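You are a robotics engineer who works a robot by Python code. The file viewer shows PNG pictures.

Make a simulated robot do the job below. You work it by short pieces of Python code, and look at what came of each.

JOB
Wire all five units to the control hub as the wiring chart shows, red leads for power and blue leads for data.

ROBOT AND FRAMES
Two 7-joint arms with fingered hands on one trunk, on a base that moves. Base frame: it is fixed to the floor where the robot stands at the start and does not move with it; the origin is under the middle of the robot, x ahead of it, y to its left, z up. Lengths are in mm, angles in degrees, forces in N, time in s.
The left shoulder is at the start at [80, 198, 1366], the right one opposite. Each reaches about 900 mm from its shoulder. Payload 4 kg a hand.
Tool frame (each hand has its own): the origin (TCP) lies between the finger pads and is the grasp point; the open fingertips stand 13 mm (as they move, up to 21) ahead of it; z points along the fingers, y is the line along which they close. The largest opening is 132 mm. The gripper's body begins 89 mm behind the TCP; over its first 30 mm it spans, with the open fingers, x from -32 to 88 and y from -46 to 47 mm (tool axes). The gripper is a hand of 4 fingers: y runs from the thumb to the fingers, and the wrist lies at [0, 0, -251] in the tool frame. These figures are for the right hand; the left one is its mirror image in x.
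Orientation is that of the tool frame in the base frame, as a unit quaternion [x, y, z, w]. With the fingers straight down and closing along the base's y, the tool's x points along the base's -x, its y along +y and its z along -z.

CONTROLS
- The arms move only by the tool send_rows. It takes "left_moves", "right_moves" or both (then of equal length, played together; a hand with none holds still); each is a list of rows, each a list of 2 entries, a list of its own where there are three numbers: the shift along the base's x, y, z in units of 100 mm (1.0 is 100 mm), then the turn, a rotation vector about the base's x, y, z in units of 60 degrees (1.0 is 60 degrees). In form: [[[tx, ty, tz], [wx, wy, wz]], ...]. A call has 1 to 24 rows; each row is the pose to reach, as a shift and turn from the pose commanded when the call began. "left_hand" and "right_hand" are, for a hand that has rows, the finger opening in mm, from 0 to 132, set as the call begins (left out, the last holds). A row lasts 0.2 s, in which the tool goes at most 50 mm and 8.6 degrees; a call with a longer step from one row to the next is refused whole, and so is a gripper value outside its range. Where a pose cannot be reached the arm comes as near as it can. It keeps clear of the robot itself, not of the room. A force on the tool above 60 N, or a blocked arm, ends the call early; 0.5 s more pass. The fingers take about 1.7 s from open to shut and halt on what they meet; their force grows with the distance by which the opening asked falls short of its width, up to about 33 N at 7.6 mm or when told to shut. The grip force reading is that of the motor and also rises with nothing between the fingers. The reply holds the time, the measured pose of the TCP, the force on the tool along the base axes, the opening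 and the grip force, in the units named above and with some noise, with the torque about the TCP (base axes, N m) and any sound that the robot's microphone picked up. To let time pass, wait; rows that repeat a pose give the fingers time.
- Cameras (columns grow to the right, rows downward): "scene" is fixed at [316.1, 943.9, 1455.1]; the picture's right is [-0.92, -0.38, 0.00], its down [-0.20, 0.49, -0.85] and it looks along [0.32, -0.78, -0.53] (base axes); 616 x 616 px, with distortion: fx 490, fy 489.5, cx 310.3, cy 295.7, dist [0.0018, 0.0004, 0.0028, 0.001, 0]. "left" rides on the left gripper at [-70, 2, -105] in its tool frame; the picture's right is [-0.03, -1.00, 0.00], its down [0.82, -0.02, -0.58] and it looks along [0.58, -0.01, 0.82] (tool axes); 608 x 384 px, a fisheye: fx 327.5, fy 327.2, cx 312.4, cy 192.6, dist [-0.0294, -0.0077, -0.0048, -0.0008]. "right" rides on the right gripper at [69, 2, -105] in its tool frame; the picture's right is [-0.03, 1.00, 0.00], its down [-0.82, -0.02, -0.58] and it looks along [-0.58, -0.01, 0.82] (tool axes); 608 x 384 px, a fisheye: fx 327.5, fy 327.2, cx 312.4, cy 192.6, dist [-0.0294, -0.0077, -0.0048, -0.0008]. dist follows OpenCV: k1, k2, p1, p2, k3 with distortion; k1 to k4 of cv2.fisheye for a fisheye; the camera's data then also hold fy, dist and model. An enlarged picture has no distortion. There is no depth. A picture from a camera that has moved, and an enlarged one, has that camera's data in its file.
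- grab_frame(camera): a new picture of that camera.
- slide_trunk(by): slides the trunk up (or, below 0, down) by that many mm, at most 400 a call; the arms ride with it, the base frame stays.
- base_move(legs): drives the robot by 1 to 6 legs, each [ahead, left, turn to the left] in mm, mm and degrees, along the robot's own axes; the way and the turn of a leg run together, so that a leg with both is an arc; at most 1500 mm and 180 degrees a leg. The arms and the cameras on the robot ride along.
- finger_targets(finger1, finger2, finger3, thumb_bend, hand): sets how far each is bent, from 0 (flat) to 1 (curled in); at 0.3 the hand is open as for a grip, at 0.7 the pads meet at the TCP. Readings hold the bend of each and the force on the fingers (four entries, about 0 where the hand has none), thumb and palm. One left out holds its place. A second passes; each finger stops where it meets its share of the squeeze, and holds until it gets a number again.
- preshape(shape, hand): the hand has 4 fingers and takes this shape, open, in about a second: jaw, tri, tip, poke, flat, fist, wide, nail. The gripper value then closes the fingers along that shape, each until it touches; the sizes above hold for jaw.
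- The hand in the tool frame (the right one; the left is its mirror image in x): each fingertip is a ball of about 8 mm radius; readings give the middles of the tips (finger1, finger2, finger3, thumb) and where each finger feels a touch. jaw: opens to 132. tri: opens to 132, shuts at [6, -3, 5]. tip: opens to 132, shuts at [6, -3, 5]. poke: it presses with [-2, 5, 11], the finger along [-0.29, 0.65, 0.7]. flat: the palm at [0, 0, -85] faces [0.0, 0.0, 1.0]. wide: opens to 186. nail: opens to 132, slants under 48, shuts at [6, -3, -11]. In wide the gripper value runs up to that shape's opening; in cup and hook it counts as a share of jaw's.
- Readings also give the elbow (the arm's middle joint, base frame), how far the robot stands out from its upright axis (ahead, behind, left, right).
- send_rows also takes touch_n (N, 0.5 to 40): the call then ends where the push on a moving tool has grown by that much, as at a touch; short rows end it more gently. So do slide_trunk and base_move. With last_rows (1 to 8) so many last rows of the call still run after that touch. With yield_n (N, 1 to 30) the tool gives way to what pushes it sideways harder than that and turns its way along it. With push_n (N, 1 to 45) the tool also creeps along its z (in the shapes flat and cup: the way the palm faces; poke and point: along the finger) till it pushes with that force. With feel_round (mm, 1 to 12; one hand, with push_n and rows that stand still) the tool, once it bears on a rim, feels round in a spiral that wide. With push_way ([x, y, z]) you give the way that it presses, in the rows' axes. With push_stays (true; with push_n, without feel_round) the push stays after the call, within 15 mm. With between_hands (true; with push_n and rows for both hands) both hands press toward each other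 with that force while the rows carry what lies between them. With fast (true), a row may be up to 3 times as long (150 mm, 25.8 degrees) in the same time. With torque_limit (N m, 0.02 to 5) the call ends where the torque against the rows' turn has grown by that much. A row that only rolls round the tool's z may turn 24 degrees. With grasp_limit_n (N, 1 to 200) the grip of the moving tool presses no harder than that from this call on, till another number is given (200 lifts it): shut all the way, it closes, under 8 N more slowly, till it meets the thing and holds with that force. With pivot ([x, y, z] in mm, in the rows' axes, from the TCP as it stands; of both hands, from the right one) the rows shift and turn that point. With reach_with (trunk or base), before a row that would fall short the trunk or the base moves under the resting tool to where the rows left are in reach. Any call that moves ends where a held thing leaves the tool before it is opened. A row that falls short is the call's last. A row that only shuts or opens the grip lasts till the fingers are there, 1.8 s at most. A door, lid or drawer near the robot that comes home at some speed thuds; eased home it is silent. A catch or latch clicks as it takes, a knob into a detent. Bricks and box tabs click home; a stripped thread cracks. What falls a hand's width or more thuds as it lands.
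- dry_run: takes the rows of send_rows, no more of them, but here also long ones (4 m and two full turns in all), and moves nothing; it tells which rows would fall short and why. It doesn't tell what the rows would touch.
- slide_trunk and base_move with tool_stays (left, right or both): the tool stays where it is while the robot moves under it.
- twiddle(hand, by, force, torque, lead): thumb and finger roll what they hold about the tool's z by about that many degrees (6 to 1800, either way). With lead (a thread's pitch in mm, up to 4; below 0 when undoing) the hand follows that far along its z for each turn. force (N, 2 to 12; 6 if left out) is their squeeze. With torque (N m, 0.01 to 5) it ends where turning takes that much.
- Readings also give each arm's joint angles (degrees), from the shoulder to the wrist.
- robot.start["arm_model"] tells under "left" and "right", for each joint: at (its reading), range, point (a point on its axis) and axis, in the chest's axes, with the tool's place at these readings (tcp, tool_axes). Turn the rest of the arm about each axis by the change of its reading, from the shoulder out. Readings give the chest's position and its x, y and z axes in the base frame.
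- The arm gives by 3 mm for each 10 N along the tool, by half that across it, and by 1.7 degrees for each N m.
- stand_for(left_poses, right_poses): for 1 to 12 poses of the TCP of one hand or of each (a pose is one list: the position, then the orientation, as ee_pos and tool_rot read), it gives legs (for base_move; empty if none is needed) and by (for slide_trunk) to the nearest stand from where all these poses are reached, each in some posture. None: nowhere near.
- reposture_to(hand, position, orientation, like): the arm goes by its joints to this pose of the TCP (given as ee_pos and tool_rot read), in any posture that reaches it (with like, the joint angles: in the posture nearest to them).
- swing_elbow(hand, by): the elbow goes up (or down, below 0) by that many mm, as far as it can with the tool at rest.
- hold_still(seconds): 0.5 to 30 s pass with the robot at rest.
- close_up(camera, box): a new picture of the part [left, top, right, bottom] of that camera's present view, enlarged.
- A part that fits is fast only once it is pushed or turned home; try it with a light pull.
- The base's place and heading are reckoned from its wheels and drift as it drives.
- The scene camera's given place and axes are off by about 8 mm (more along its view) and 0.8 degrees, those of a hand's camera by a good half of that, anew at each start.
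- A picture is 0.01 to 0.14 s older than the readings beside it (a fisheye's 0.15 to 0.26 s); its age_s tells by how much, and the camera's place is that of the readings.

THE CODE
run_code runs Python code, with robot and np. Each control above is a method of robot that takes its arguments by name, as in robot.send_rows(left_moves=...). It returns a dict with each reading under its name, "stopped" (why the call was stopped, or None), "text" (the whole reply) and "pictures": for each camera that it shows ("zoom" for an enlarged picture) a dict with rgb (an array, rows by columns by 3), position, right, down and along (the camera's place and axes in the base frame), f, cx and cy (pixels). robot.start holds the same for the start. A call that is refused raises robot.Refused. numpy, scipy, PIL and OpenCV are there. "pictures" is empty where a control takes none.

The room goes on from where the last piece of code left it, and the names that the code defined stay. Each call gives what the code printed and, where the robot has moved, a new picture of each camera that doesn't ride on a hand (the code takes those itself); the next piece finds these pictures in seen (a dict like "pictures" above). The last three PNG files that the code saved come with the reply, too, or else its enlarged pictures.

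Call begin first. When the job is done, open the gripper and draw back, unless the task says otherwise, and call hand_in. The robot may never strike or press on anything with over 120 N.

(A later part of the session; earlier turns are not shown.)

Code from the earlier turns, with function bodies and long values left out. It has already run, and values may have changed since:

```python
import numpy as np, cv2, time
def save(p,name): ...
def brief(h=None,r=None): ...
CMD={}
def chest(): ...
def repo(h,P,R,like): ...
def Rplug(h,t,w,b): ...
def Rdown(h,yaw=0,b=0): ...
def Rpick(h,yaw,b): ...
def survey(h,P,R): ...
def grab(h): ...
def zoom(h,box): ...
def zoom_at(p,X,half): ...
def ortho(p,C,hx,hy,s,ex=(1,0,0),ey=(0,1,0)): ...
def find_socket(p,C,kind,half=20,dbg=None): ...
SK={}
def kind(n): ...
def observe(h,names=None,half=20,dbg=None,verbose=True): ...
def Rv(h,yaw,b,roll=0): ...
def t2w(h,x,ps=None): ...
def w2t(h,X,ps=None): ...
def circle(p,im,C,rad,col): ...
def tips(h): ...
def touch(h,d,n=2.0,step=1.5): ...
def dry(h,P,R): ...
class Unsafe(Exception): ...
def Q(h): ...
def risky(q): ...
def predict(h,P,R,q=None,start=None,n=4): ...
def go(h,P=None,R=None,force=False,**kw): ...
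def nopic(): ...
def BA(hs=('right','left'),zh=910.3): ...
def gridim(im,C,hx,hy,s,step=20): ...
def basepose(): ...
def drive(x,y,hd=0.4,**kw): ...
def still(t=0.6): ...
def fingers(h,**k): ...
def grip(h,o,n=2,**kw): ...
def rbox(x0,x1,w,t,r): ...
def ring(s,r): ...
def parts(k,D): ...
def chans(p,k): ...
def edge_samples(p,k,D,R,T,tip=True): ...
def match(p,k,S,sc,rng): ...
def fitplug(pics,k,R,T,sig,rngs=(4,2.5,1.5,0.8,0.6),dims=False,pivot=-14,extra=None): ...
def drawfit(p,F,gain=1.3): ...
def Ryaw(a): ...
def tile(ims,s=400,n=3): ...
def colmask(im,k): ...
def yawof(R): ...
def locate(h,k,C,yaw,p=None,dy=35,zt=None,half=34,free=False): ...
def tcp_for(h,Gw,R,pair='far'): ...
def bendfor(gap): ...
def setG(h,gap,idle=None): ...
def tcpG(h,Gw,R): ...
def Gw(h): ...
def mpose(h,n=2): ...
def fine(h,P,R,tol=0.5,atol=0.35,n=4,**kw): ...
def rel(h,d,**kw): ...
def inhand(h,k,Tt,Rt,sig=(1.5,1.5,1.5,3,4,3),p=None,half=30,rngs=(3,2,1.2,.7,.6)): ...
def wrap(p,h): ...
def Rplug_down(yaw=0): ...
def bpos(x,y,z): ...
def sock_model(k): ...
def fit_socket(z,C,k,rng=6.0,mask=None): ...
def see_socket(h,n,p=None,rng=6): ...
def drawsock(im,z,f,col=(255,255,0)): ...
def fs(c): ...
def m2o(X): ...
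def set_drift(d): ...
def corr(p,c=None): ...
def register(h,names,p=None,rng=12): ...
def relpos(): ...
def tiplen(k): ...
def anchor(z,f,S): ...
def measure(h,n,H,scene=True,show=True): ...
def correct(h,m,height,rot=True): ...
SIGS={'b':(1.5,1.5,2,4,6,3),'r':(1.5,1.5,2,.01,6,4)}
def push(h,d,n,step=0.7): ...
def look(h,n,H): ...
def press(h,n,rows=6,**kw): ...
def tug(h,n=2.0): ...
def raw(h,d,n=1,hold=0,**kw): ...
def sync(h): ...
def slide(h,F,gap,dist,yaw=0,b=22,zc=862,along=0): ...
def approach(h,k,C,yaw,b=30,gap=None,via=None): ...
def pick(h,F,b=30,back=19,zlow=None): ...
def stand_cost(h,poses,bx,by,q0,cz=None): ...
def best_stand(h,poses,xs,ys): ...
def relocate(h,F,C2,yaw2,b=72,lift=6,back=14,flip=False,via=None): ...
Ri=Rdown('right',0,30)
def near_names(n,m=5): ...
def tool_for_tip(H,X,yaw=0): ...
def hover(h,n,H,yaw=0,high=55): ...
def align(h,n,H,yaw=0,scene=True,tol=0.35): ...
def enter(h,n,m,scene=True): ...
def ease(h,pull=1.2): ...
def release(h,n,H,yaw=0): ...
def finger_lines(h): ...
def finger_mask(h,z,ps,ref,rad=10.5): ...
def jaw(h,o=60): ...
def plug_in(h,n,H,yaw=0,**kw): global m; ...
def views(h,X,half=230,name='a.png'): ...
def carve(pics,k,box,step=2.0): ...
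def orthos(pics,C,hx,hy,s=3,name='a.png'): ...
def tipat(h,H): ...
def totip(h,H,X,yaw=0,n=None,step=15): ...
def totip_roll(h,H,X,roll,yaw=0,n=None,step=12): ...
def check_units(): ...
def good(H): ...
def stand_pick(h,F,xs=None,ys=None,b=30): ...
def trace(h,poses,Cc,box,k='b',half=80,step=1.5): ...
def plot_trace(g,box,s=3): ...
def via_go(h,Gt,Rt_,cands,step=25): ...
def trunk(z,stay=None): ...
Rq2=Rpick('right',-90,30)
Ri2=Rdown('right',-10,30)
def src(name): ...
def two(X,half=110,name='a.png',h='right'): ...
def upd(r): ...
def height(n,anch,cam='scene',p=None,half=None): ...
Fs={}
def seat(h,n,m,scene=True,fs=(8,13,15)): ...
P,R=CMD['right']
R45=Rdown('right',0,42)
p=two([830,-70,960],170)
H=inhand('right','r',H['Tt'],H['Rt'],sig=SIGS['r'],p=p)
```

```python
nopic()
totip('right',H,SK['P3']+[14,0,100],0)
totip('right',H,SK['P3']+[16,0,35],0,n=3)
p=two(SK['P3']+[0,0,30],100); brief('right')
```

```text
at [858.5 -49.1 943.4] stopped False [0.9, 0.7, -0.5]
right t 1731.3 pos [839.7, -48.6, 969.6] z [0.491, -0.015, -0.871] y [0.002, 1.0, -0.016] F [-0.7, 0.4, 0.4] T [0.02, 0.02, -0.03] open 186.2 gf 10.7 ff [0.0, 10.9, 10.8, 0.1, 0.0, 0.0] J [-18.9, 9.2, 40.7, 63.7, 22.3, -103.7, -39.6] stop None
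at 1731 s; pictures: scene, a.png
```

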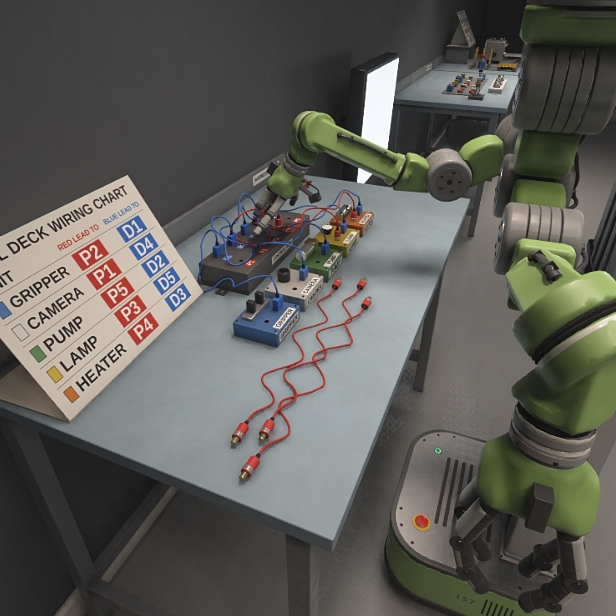

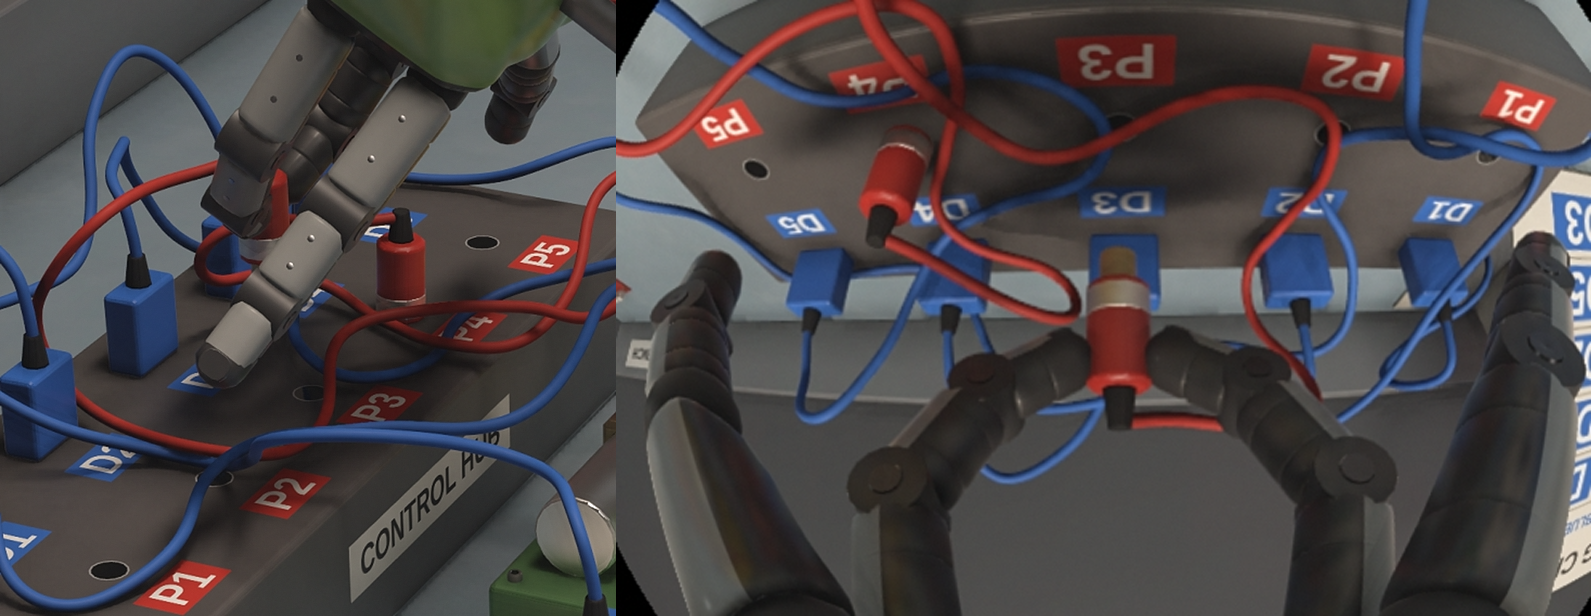

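```python
nopic()
def skim(h,H,X,yaw=0):
    """pin down to just over the top at X"""
    totip(h,H,np.r_[X[:2],X[2]+7],yaw,n=3); still(0.5)
    r=touch(h,(0,0,-9),n=1.5,step=0.6); r1=still(0.5)
    print('skim',bool(r['stopped']),r1[h+'_mean force'],r1[h+'_ee_pos'])
    for i in range(4):
        if r1[h+'_mean force'][2]<0.4: break
        raw(h,(0,0,0.9)); r1=still(0.5); print('  ',r1[h+'_mean force'],r1[h+'_ee_pos'])
def sweep(h,d,wait=0.5):
    r=touch(h,d,n=3,step=2); print('sweep',bool(r['stopped']),r[h+'_wrist_force'],r[h+'_ee_pos'])
    if wait: still(wait)
    return r
skim('right',H,SK['P3']+[10,13,0])
sweep('right',(0,-16,0.5),0); sweep('right',(-8,-18,0),1.0)
p=two(SK['P3']+[0,0,20],70); brief('right')
```

```text
at [852.6 -36.7 915.5] stopped False [-0.9, 0.0, 0.0]
skim True [0.35, -0.05, 0.25] [834.8, -36.0, 936.1]
sweep False [-0.2, -0.1, 0.9] [834.6, -51.6, 937.1]
sweep False [0.5, 0.5, -0.6] [826.8, -68.8, 937.3]
right t 1744.4 pos [827.0, -68.7, 937.5] z [0.49, -0.009, -0.872] y [-0.001, 1.0, -0.011] F [-0.2, -0.4, 0.3] T [-0.02, 0.01, 0.02] open 186.2 gf 11.5 ff [0.0, 11.5, 11.3, 0.0, 0.0, 0.0] J [-17.1, 4.2, 39.7, 66.5, 21.0, -99.0, -42.8] stop None
at 1744 s; pictures: scene, a.png
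```

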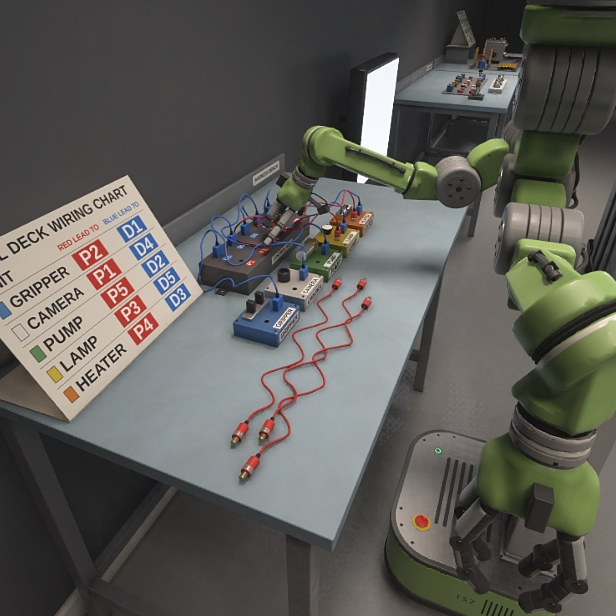

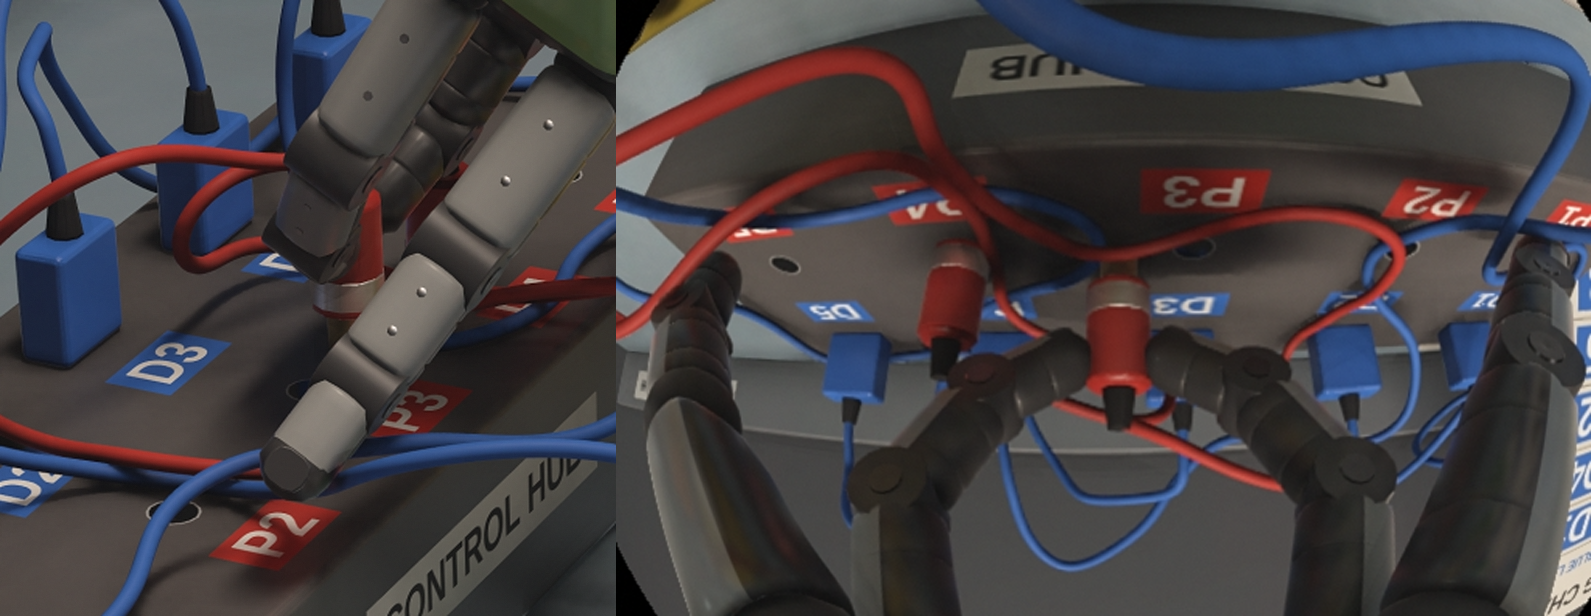

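```python
nopic()
sweep('right',(-6,-4,0),0.5); sweep('right',(-14,14,0),0.8); sweep('right',(18,8,4),0.8)
m=measure('right','P3',H,True)
p=two(SK['P3']+[0,0,20],70,'b.png'); brief('right')
```

```text
sweep False [0.0, -0.3, -0.1] [821.8, -73.1, 937.7]
sweep False [0.6, 0.3, -0.1] [805.6, -59.4, 936.8]
sweep False [0.3, 0.5, -0.1] [824.1, -52.5, 939.8]
tip [-1.8, -4.5, 3.9] tilt [0.0, 0.4, 0.0] sock 36 edges [112, 36] slide -2.1
right t 1753.6 pos [824.0, -52.5, 939.9] z [0.491, -0.013, -0.871] y [0.002, 1.0, -0.014] F [-0.2, 0.1, 0.0] T [0.02, -0.05, 0.0] open 186.2 gf 11.1 ff [0.0, 11.3, 11.4, 0.0, 0.0, 0.0] J [-19.2, 4.7, 40.1, 65.7, 20.2, -99.6, -40.6] stop None
at 1754 s; pictures: scene, a.png, b.png
```

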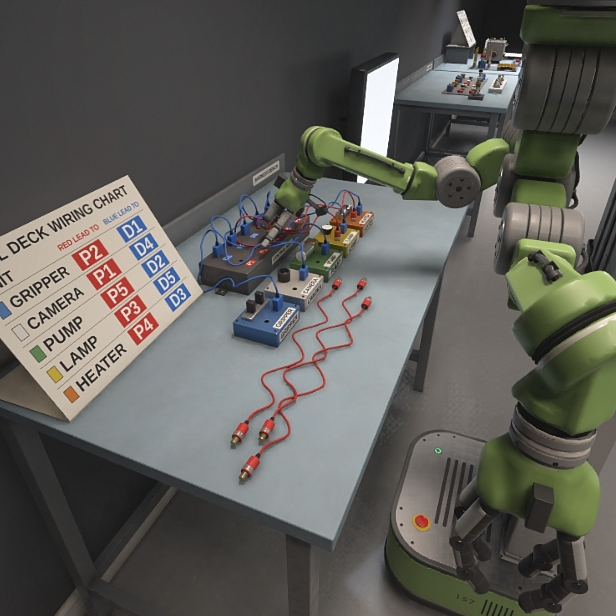

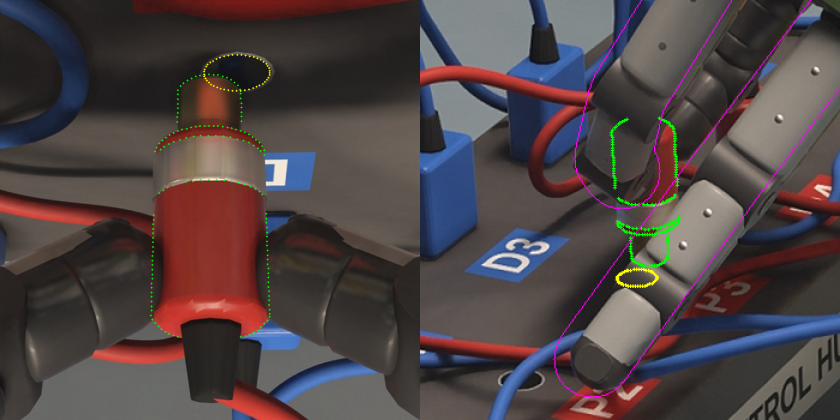

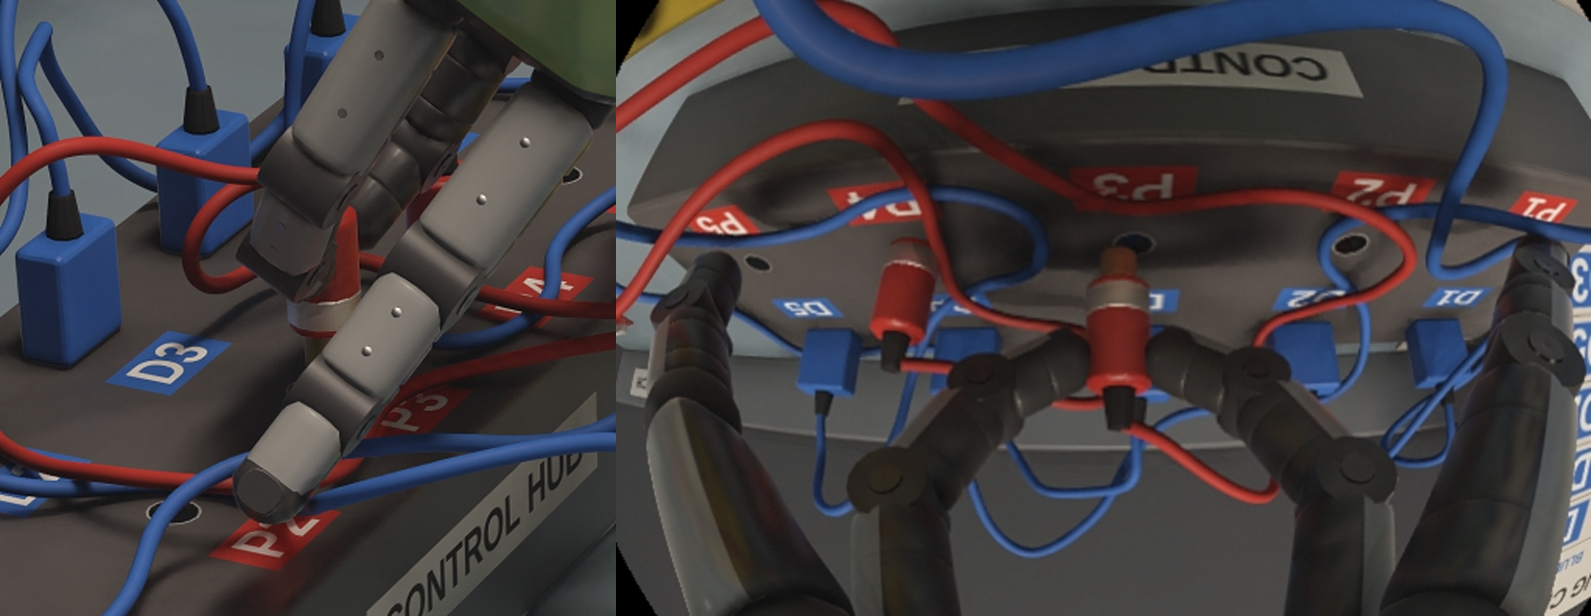

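```python
nopic()
sync('right'); correct('right',m,6.0,rot=False)
m=align('right','P3',m['H'],0,first=False)
m=enter('right','P3',m)
H=seat('right','P3',m)
```

```text
tip [0.1, 0.7, 6.6] tilt [-0.1, 0.6, 0.0] sock 48 edges [110, 41] slide -0.9
tip [0.7, -1.2, 4.6] tilt [0.2, 0.4, 0.0] sock 42 edges [107, 35] slide -2.8
tip [0.2, -0.6, 4.3] tilt [0.1, 0.5, 0.0] sock 39 edges [110, 42] slide -1.1
tip [-0.1, 0.8, 4.4] tilt [0.1, 0.4, 0.0] sock 38 edges [110, 47] slide -0.0
tip [-0.6, 0.6, 5.0] tilt [-0.0, 0.4, 0.0] sock 39 edges [110, 45] slide -0.1
tip [-0.6, 0.2, 4.1] tilt [0.0, 0.5, 0.0] sock 37 edges [112, 46] slide -0.7
down True [0.2, 0.6, 0.7]
press 3 None [ 0.   0.4 -0.5] [-0.3, -0.7, 2.5] [0.0, 11.6, 11.8, 0.1] []
tip [-0.3, 0.1, -3.0] tilt [0.0, 1.0, 0.0] sock 31 edges [98, 44] slide -1.4
press 8 [-1.0, 0.4, 7.0] [0.0, 12.6, 12.5, 0.0] None
tip [-0.1, 0.1, -6.0] tilt [0.5, -1.0, 0.0] sock 32 edges [100, 53] slide -0.6
HEARD 1773.4 heard: snap
press 13 [0.1, 0.0, 9.9] [0.1, 12.9, 13.2, 0.1] None
home [1.3, -0.1, 11.9] [0.1, 13.3, 13.6, 0.0] None
inhand G@ [-17.4  -0.4   0.1] b 30.3 side 0.4 dx [-1.   0.1  0.   0.  -1.3  0.7  0. ] fit 88 91 0.04
shoulder above top [ 0.1  0.7 -1.1]
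at 1775 s; pictures: scene, a.png
```

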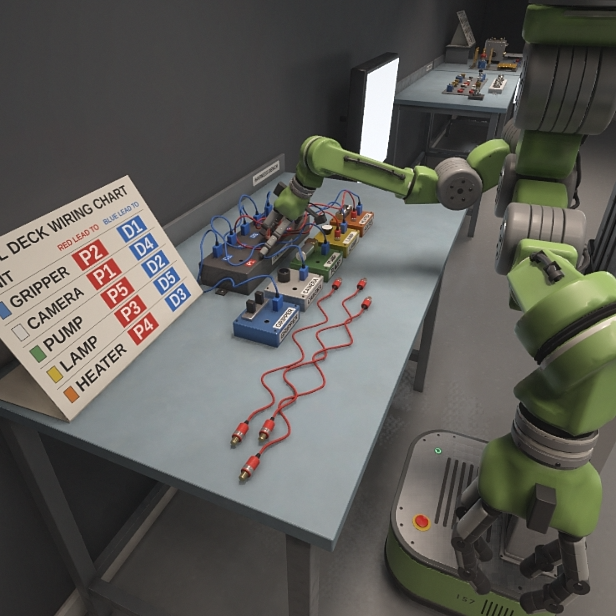

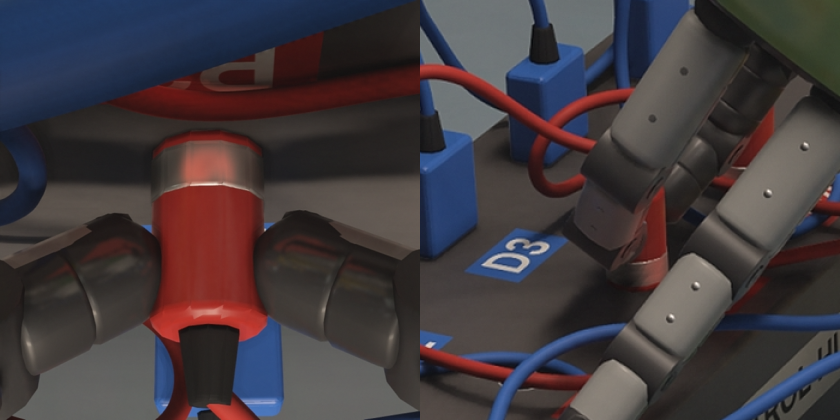

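```python
nopic()
release('right','P3',H,0)
r=touch('right',(-25,0,35),n=3,step=5); print(r['stopped'])
still(0.5)
im=height('P3',['P5','P1'])
p=two([820,-50,950],200,'b.png'); save(im,'c.png')
```

```text
ease [(11.38, 921.0), (6.72, 921.6), (2.48, 922.9), (0.51, 923.3), (-2.09, 924.3)]
inhand G@ [-19.   -0.3   0.2] b 29.8 side 0.8 dx [ 1.6 -0.1 -0.1  0.   0.5 -0.4  0. ] fit 89 89 0.05
shoulder above top [ 0.7 -0.  -0.1]
None
P3 scene shoulder above top [-0.06 -0.04 -0.38] tilt [-0.  -0.4 -0.2] fit 110 129 anchors [[-0.1, 0.2, 0.0], [0.0, -0.1, 0.0]]
at 1790 s; pictures: scene, a.png, b.png, c.png
```

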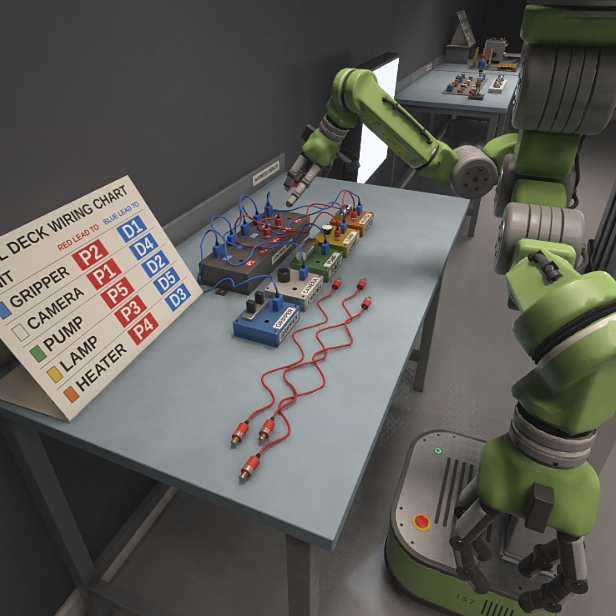

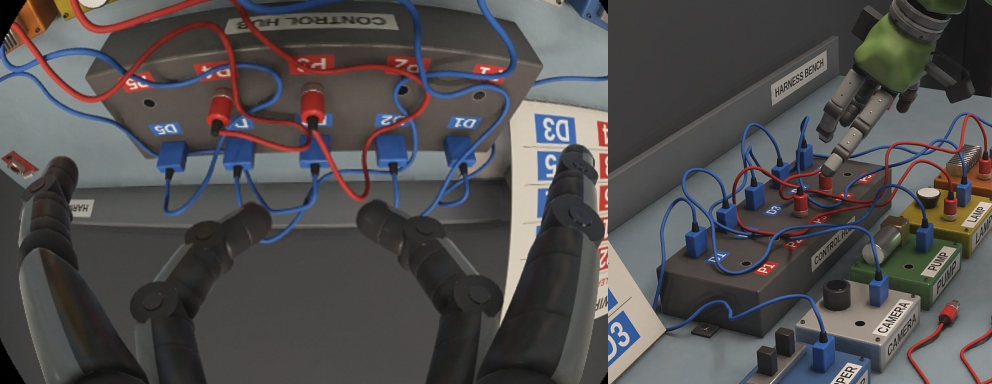

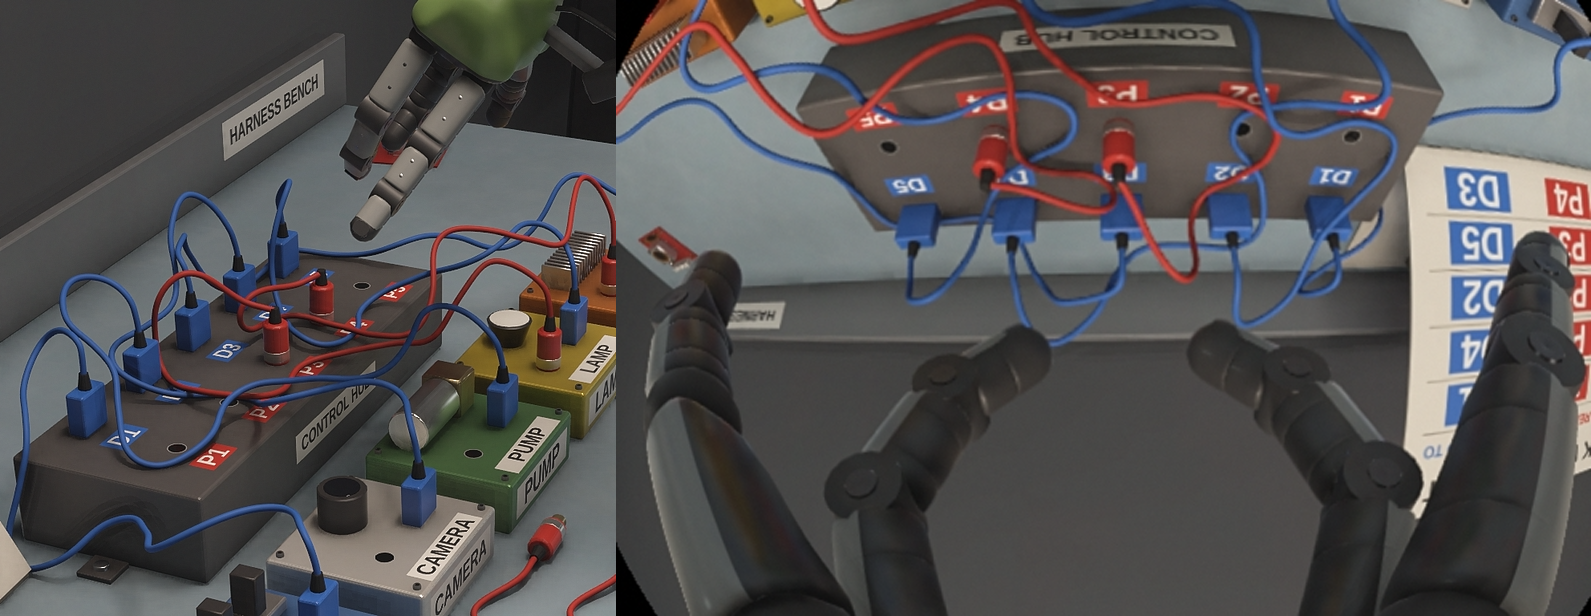

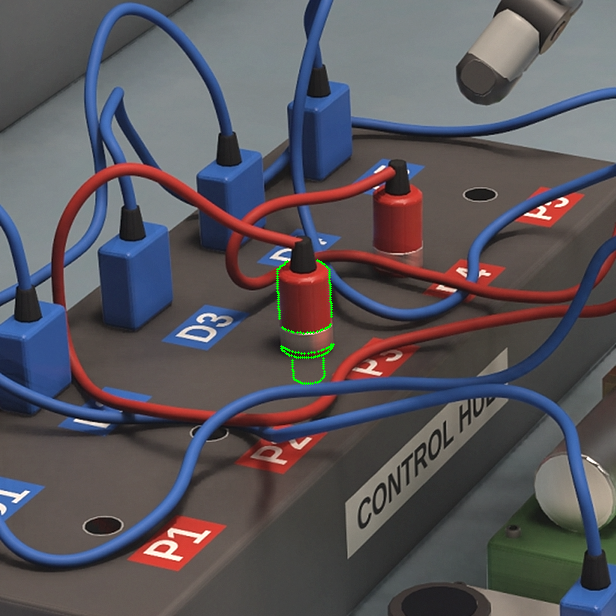

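```python
nopic()
sync('right'); go('right',tcpG('right',[720,-70,1070],Ri),Ri,step=25)
s=grab('scene')
ims=[zoom_at(s,np.array([575,y,853.]),60)['rgb'] for y in (120,260,400)]
save(np.hstack([cv2.resize(i,(520,520)) for i in ims]),'a.png')
```

```text
at 1792 s; pictures: scene, a.png
```

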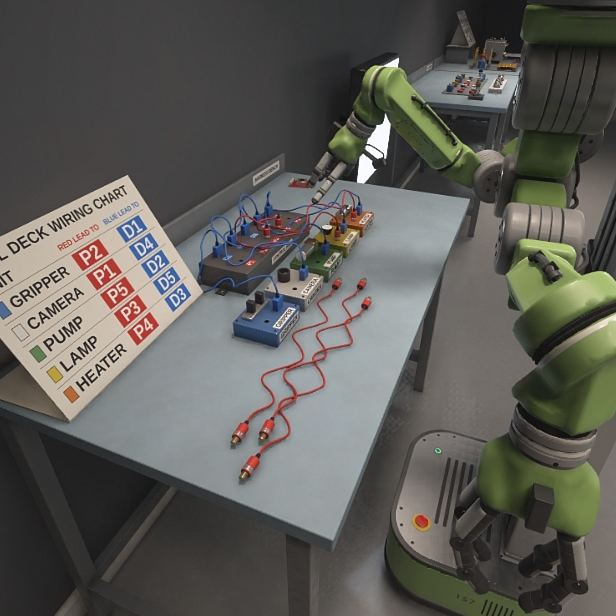

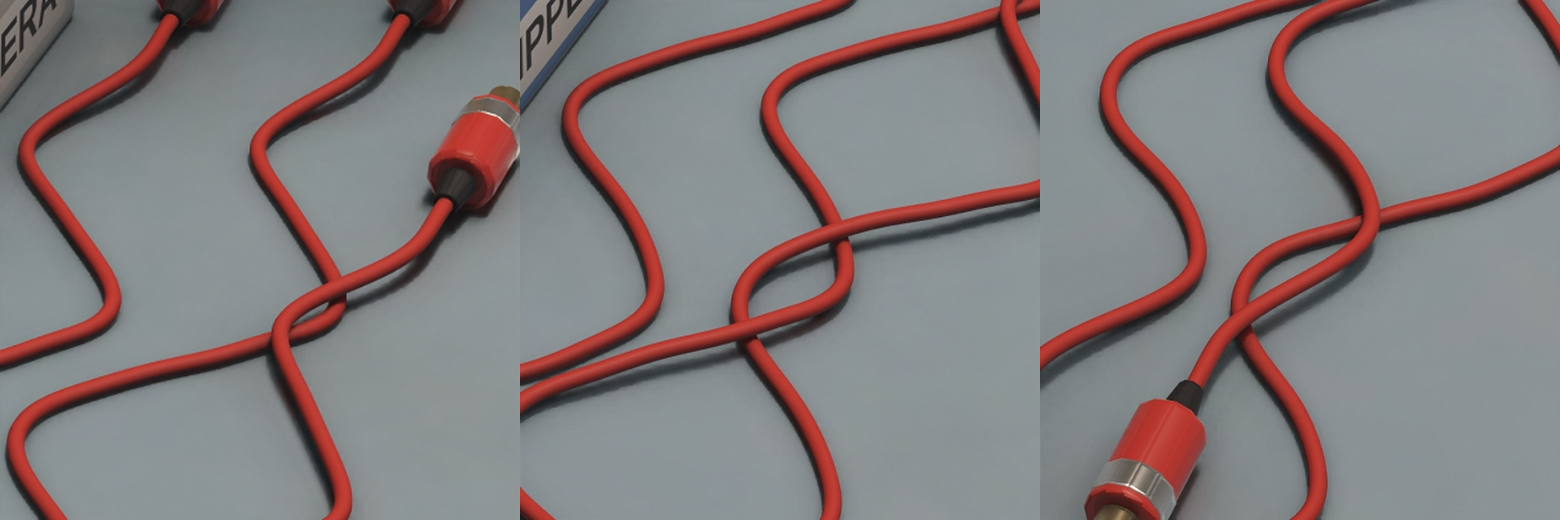

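```python
nopic()
F=locate('scene','r',(545,61),-90,s,dy=35,half=100)
o=stand_pick('right',F); print(o[:3])
drive(90,40); drive(70,375)
trunk(1400,'right')
sync('right'); brief('right')
Rp=Rpick('right',F['yaw'],30)
via_go('right',np.r_[F['C'][:2]+[0,10],955],Rp,[(np.array([570,220,1020.]),Rpick('right',-50,60)),(np.array([570,190,1000.]),Rpick('right',-80,55)),(np.array([570,220,1000.]),Rq2)])
brief('right')
F=approach('right','r',F['C'],F['yaw'],gap=26); brief('right')
```

```text
plug r C [540.5  72.6 858.2] yaw -89.9 fit 58 77 0.11 score 0.53
7.0 60 383.34725346197524 [[-14, -11, 52, 52, -13, -130, -128], [-14, -8, 48, 43, -16, -122, -125]]
7.5 0 383.34725346197524 [[-12, 5, 43, 42, -16, -125, -130], [-12, 10, 37, 32, -19, -117, -126]]
(np.float64(6.951044671375895), 60, np.float64(383.34725346197524))
base [93.0, 46.4, 1.1] None
base [65.9, 380.3, 1.2] None
chest [66.8, 383.2, 1391.0] None
right t 1798.6 pos [581.3, 326.4, 1065.4] z [0.5, -0.0, -0.866] y [-0.005, 1.0, -0.003] F [-0.4, -0.8, 0.2] T [-0.02, -0.02, -0.01] open 186.2 gf 0.1 ff [0.0, 0.0, 0.1, 0.0, 0.0, 0.0] J [-23.2, -24.4, 64.3, 86.3, 29.7, -121.5, -28.8] stop None
[ 570.  220. 1020.] True 13
right t 1807.1 pos [541.1, 78.4, 974.9] z [0.005, -0.867, -0.498] y [-1.0, -0.005, -0.002] F [-0.2, -0.3, 0.1] T [0.0, 0.0, 0.02] open 186.2 gf 0.0 ff [0.0, 0.1, 0.1, 0.0, 0.1, 0.1] J [-14.4, -4.0, 30.4, 73.2, -8.9, -138.1, -128.2] stop None
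plug r C [542.5  61.8 858.2] yaw -90.1 fit 130 146 0.06 score 0.61
right t 1809.2 pos [540.3, 71.2, 935.0] z [0.006, -0.868, -0.497] y [-1.0, -0.006, -0.002] F [0.1, -0.7, -0.2] T [0.01, 0.0, -0.01] open 186.3 gf 0.1 ff [0.1, 0.0, 0.0, 0.0, 0.0, 0.0] J [-13.4, -2.8, 26.8, 69.1, -12.3, -130.9, -127.9] stop None
at 1809 s; pictures: scene, a.png
```

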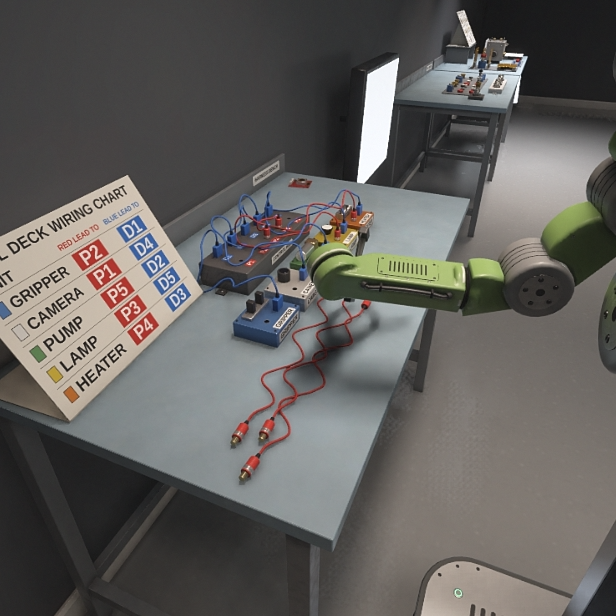

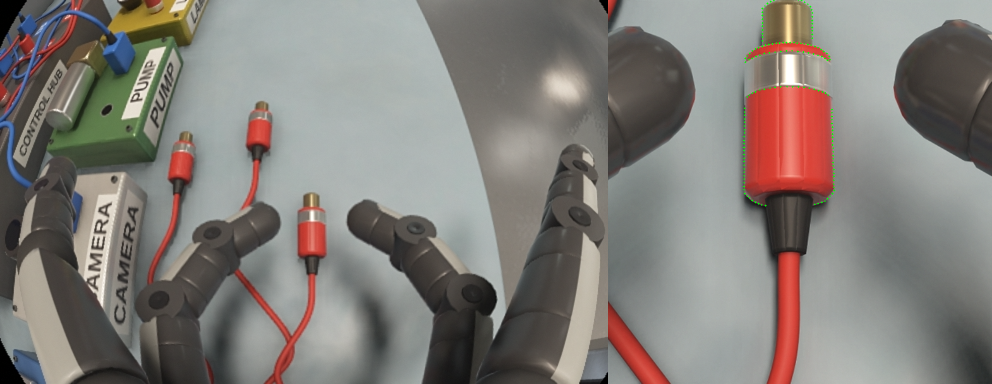

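```python
nopic()
H=pick('right',F,back=21.5)
good(H); brief('right')
```

```text
plug r C [543.6  60.7 858.2] yaw -90.0 fit 155 159 0.07 score 0.68
corr [  0.9  -2.  -13.5]
plug r C [542.4  59.4 857.3] yaw -89.6 fit 150 157 0.06 score 0.69
touched False Gz 859.9 G in plug [-21.1   1.1   3.2] [0.1, 0.0, 0.1, 0.0]
forces [0.0, 9.8, 9.7, 0.0] [[-18.2, 13.9, 2.9], [-18.2, -12.5, 3.0]]
inhand G@ [-19.2   0.7   1. ] b 28.5 side 1.1 dx [-1.9  0.3  2.2  0.   2.  -1.3  0. ] fit 107 107 0.06
inhand G@ [-19.2   0.7   1. ] b 29.0 side 1.1 dx [-0.   0.   0.   0.  -0.5 -0.   0. ] fit 111 111 0.05
right t 1821.3 pos [543.2, 63.6, 914.1] z [-0.001, -0.866, -0.5] y [-1.0, -0.001, 0.002] F [-0.1, 0.1, -0.2] T [-0.02, -0.02, 0.04] open 186.2 gf 9.8 ff [0.0, 9.8, 9.8, 0.0, 0.1, 0.1] J [-12.3, -1.2, 25.2, 65.5, -14.3, -126.6, -127.9] stop None
at 1821 s; pictures: scene, a.png
```

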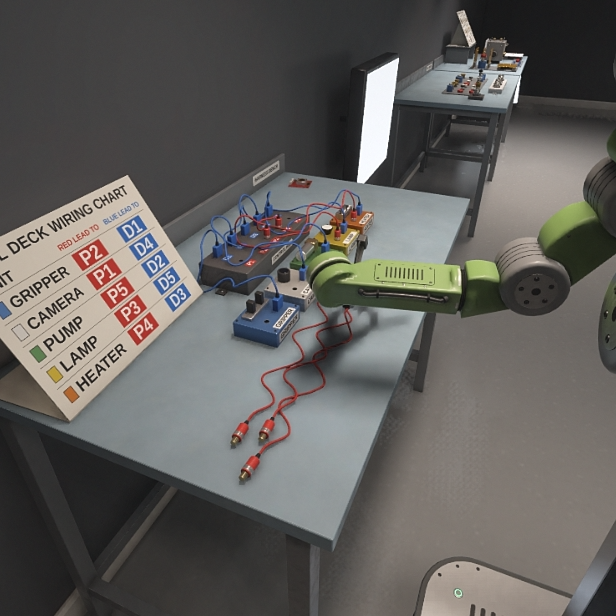

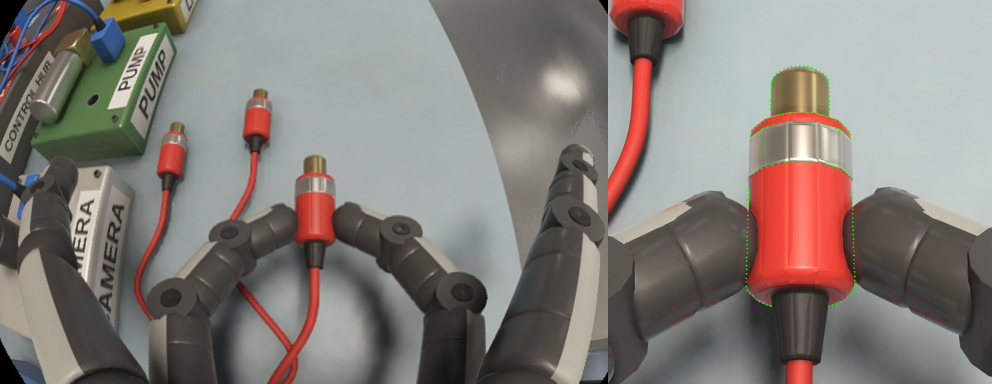

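```python
nopic()
r=fingers('right',finger2=0.86,finger3=0.86); print(r['right_finger forces'])
sync('right'); rel('right',(10,50,40),step=20)
via_go('right',np.array([615,245,1000.]),Ri2,[(np.array([580,190,985.]),Rpick('right',-50,60)),(np.array([570,170,975.]),Rpick('right',-80,55))])
brief('right')
p=two([620,260,920],220)
o=best_stand('right',[tool_for_tip(H,SK['gripP']+[0,0,dz],-10) for dz in (60,-10)],[45,80,115],[200,240,280,320,380]); print(o[:3])
```

```text
[0.0, 11.4, 11.3, 0.0, 0.0, 0.0]
[580. 190. 985.] False 3
[570. 170. 975.] True 15
right t 1831.0 pos [596.1, 249.7, 995.3] z [0.494, -0.089, -0.865] y [0.177, 0.984, 0.0] F [0.0, 0.8, -0.1] T [0.0, 0.04, -0.02] open 186.2 gf 10.9 ff [0.1, 11.1, 11.1, 0.0, 0.0, 0.0] J [-13.6, -24.5, 54.0, 88.3, 23.2, -109.5, -32.9] stop None
0.2 80 380 [[-13, -10, 50, 71, 20, -102, -37], [-13, -10, 46, 64, 13, -88, -41]]
0.3 45 380 [[-12, -2, 47, 65, 19, -100, -39], [-12, -2, 42, 58, 13, -85, -42]]
(np.float64(0.23502363947294974), 80, 380)
at 1832 s; pictures: scene, a.png
```

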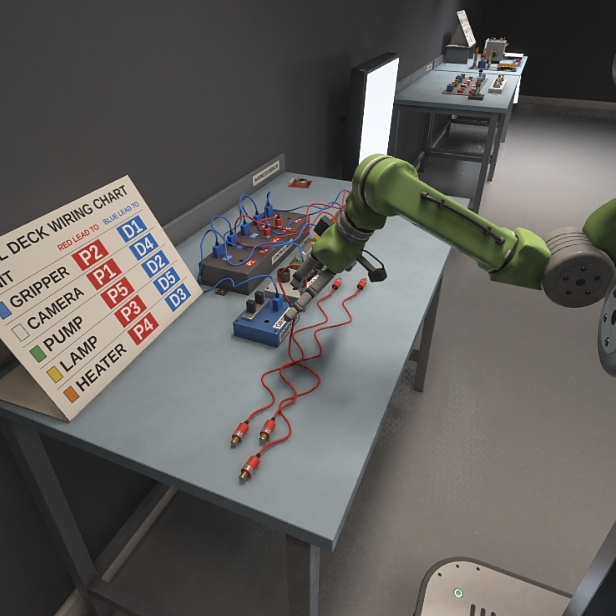

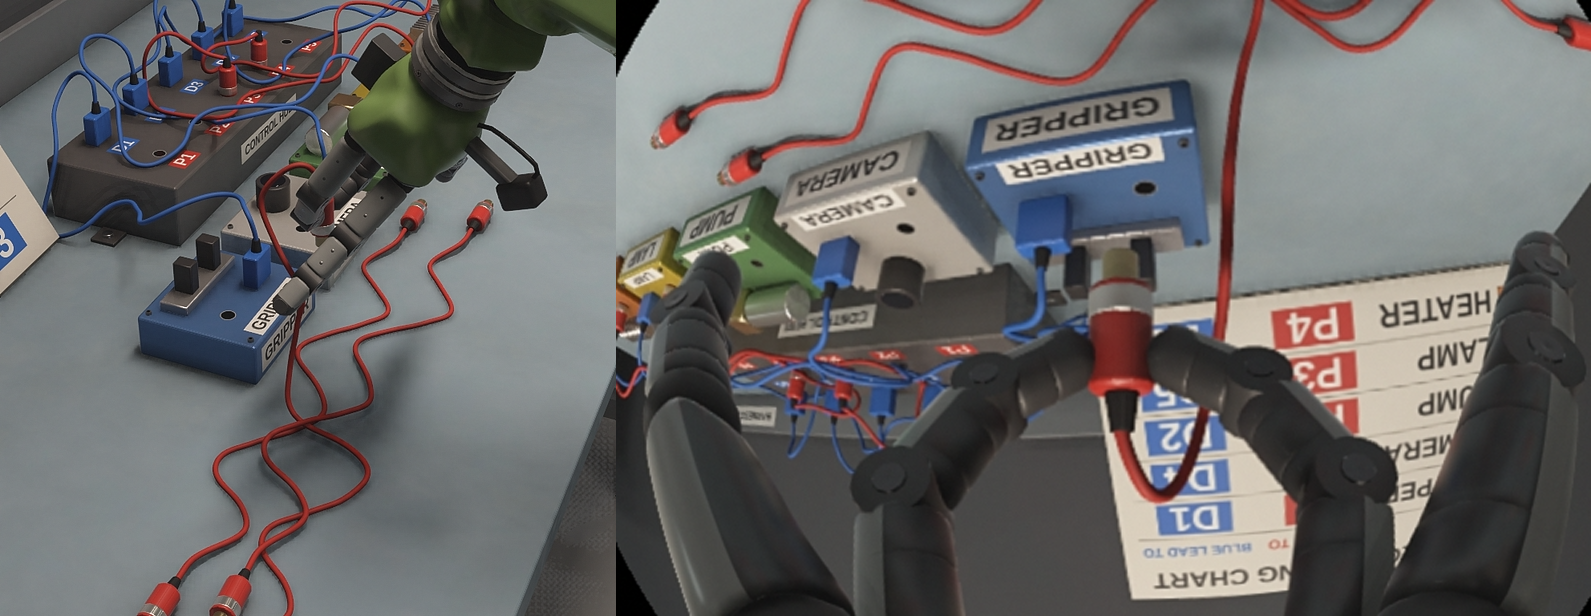

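```python
nopic()
H=hover('right','gripP',H,-10)
brief('right')
```

```text
inhand G@ [-19.1   0.7   1.3] b 31.2 side 0.5 dx [-0.  -0.  -0.3  0.  -2.2  0.6  0. ] fit 113 113 0.04
drift [-1.14  3.37  0.4 ] ['gripP', 'camP', 'pumpP'] res 0.87
right t 1833.7 pos [660.1, 253.4, 966.4] z [0.472, -0.097, -0.876] y [0.175, 0.985, -0.015] F [-0.8, -0.4, 0.3] T [-0.01, 0.03, -0.02] open 186.2 gf 10.9 ff [0.0, 11.0, 11.1, 0.1, 0.0, 0.1] J [-11.8, -9.9, 47.9, 73.9, 20.5, -102.8, -36.9] stop None
at 1834 s; pictures: scene, a.png
```

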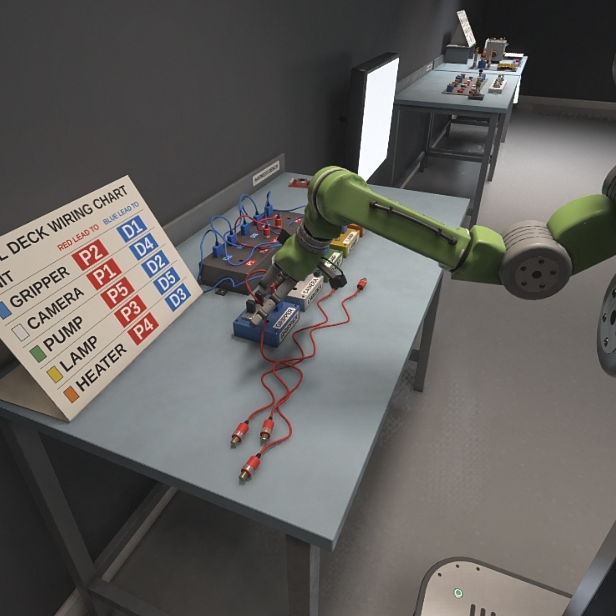

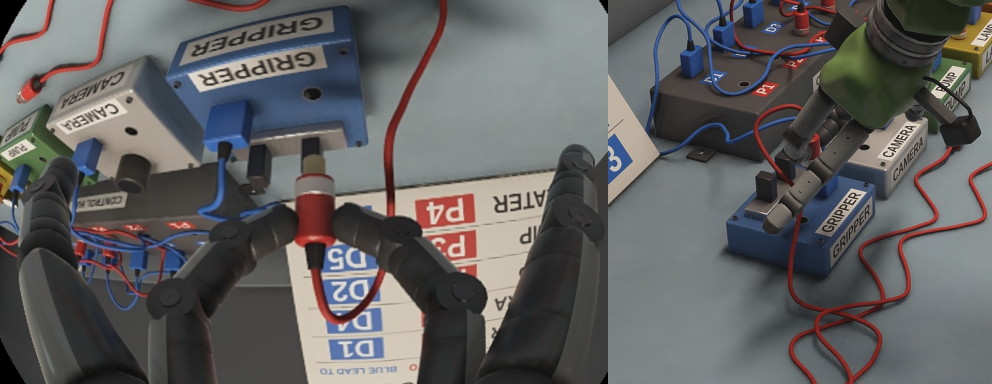

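```python
nopic()
m=align('right','gripP',H,-10)
m=enter('right','gripP',m)
H=seat('right','gripP',m)
```

```text
tip [1.7, -1.9, 7.6] tilt [0.2, -0.2, 0.0] sock 46 edges [112, 50] slide -2.0
tip [-0.9, -0.2, 4.5] tilt [0.2, 0.1, 0.0] sock 32 edges [112, 62] slide 1.5
tip [-0.2, 0.3, 4.2] tilt [0.2, 0.2, 0.0] sock 35 edges [112, 34] slide -1.7
down True [0.5, -0.4, 0.1]
press 3 None [-0.2  2.  -0.9] [-0.2, -0.9, 2.6] [0.0, 11.0, 12.0, 0.0] []
tip [-0.2, 0.1, -2.9] tilt [-1.6, -1.6, -0.0] sock 26 edges [102, 41] slide 1.0
press 8 [-0.9, -0.2, 7.0] [0.0, 12.5, 12.4, 0.0] None
tip [-0.5, 0.2, -5.9] tilt [-0.8, 0.2, 0.0] sock 25 edges [89, 56] slide -0.3
HEARD 1849.3 heard: snap
press 13 [-0.2, -0.7, 10.4] [0.0, 12.4, 13.6, 0.1] None
home [-1.1, 0.0, 12.3] [0.1, 12.7, 13.7, 0.0] None
inhand G@ [-17.1   0.4   1.2] b 31.5 side -0.0 dx [-0.8  0.4 -0.1 -0.   0.4 -0.4  0. ] fit 84 89 0.05
shoulder above top [-1.1 -1.2  0.4]
at 1851 s; pictures: scene, a.png
```

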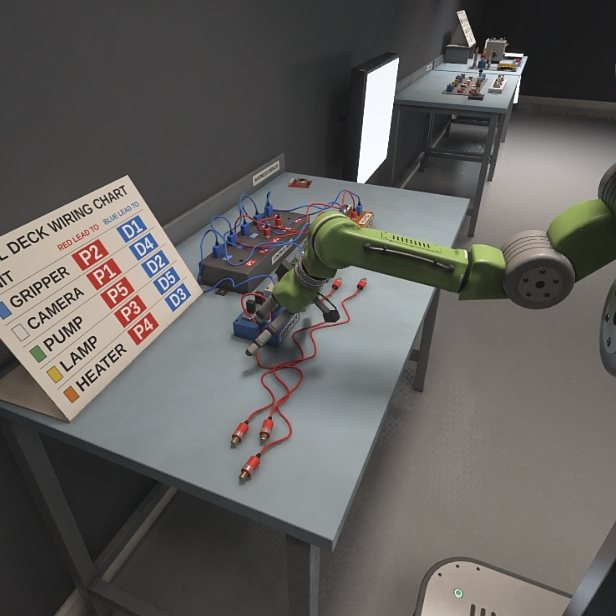

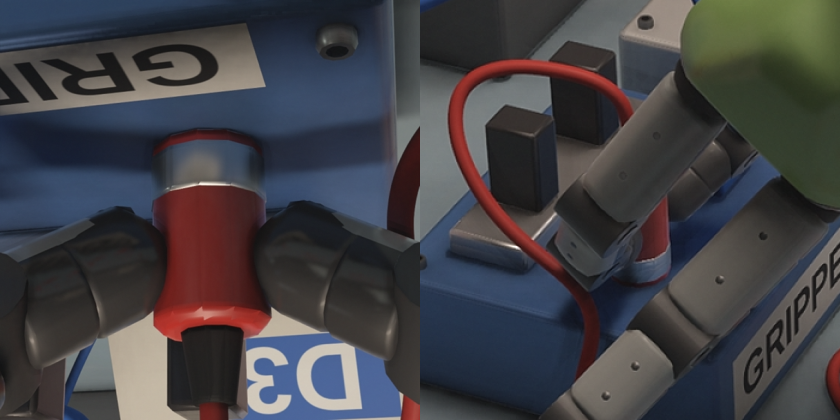

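```python
nopic()
release('right','gripP',H,-10)
rel('right',(-30,0,30),touch_n=3)
still(0.5)
im=height('gripP',['camP'])
p=grab('right'); s=grab('scene')
save(np.hstack([im,zoom_at(s,np.array([600,330,860.]),200)['rgb']]),'b.png')
F=dict(Fs['R2i']); o=stand_pick('right',F); print(o[:3])
```

```text
ease [(11.26, 898.3), (7.3, 896.7), (2.36, 899.2), (-1.74, 898.4)]
inhand G@ [-18.7   0.7   1.5] b 31.5 side 0.9 dx [ 1.6 -0.3 -0.2  0.   0.  -0.9  0. ] fit 88 93 0.06
shoulder above top [ 0.  -0.8 -0.5]
numpy/_core/fromnumeric.py:3860: RuntimeWarning: Mean of empty slice.
  return _methods._mean(a, axis=axis, dtype=dtype,
numpy/_core/_methods.py:144: RuntimeWarning: invalid value encountered in scalar divide
  ret = ret.dtype.type(ret / rcount)
Traceback (most recent call last):
  File "code188", line 5, in <module>
    im=height('gripP',['camP'])
  File "code158", line 10, in height
    F=fitplug([q],k,Rplug_down(DR[2]),SK[n]+[0,0,0.5],[3,.15,.15,.01 if k=='r' else 2,1,1],rngs=(2.5,1.5,.9,.7),pivot=0)
ValueError: arange: cannot compute length
at 1864 s; pictures: scene, a.png
```

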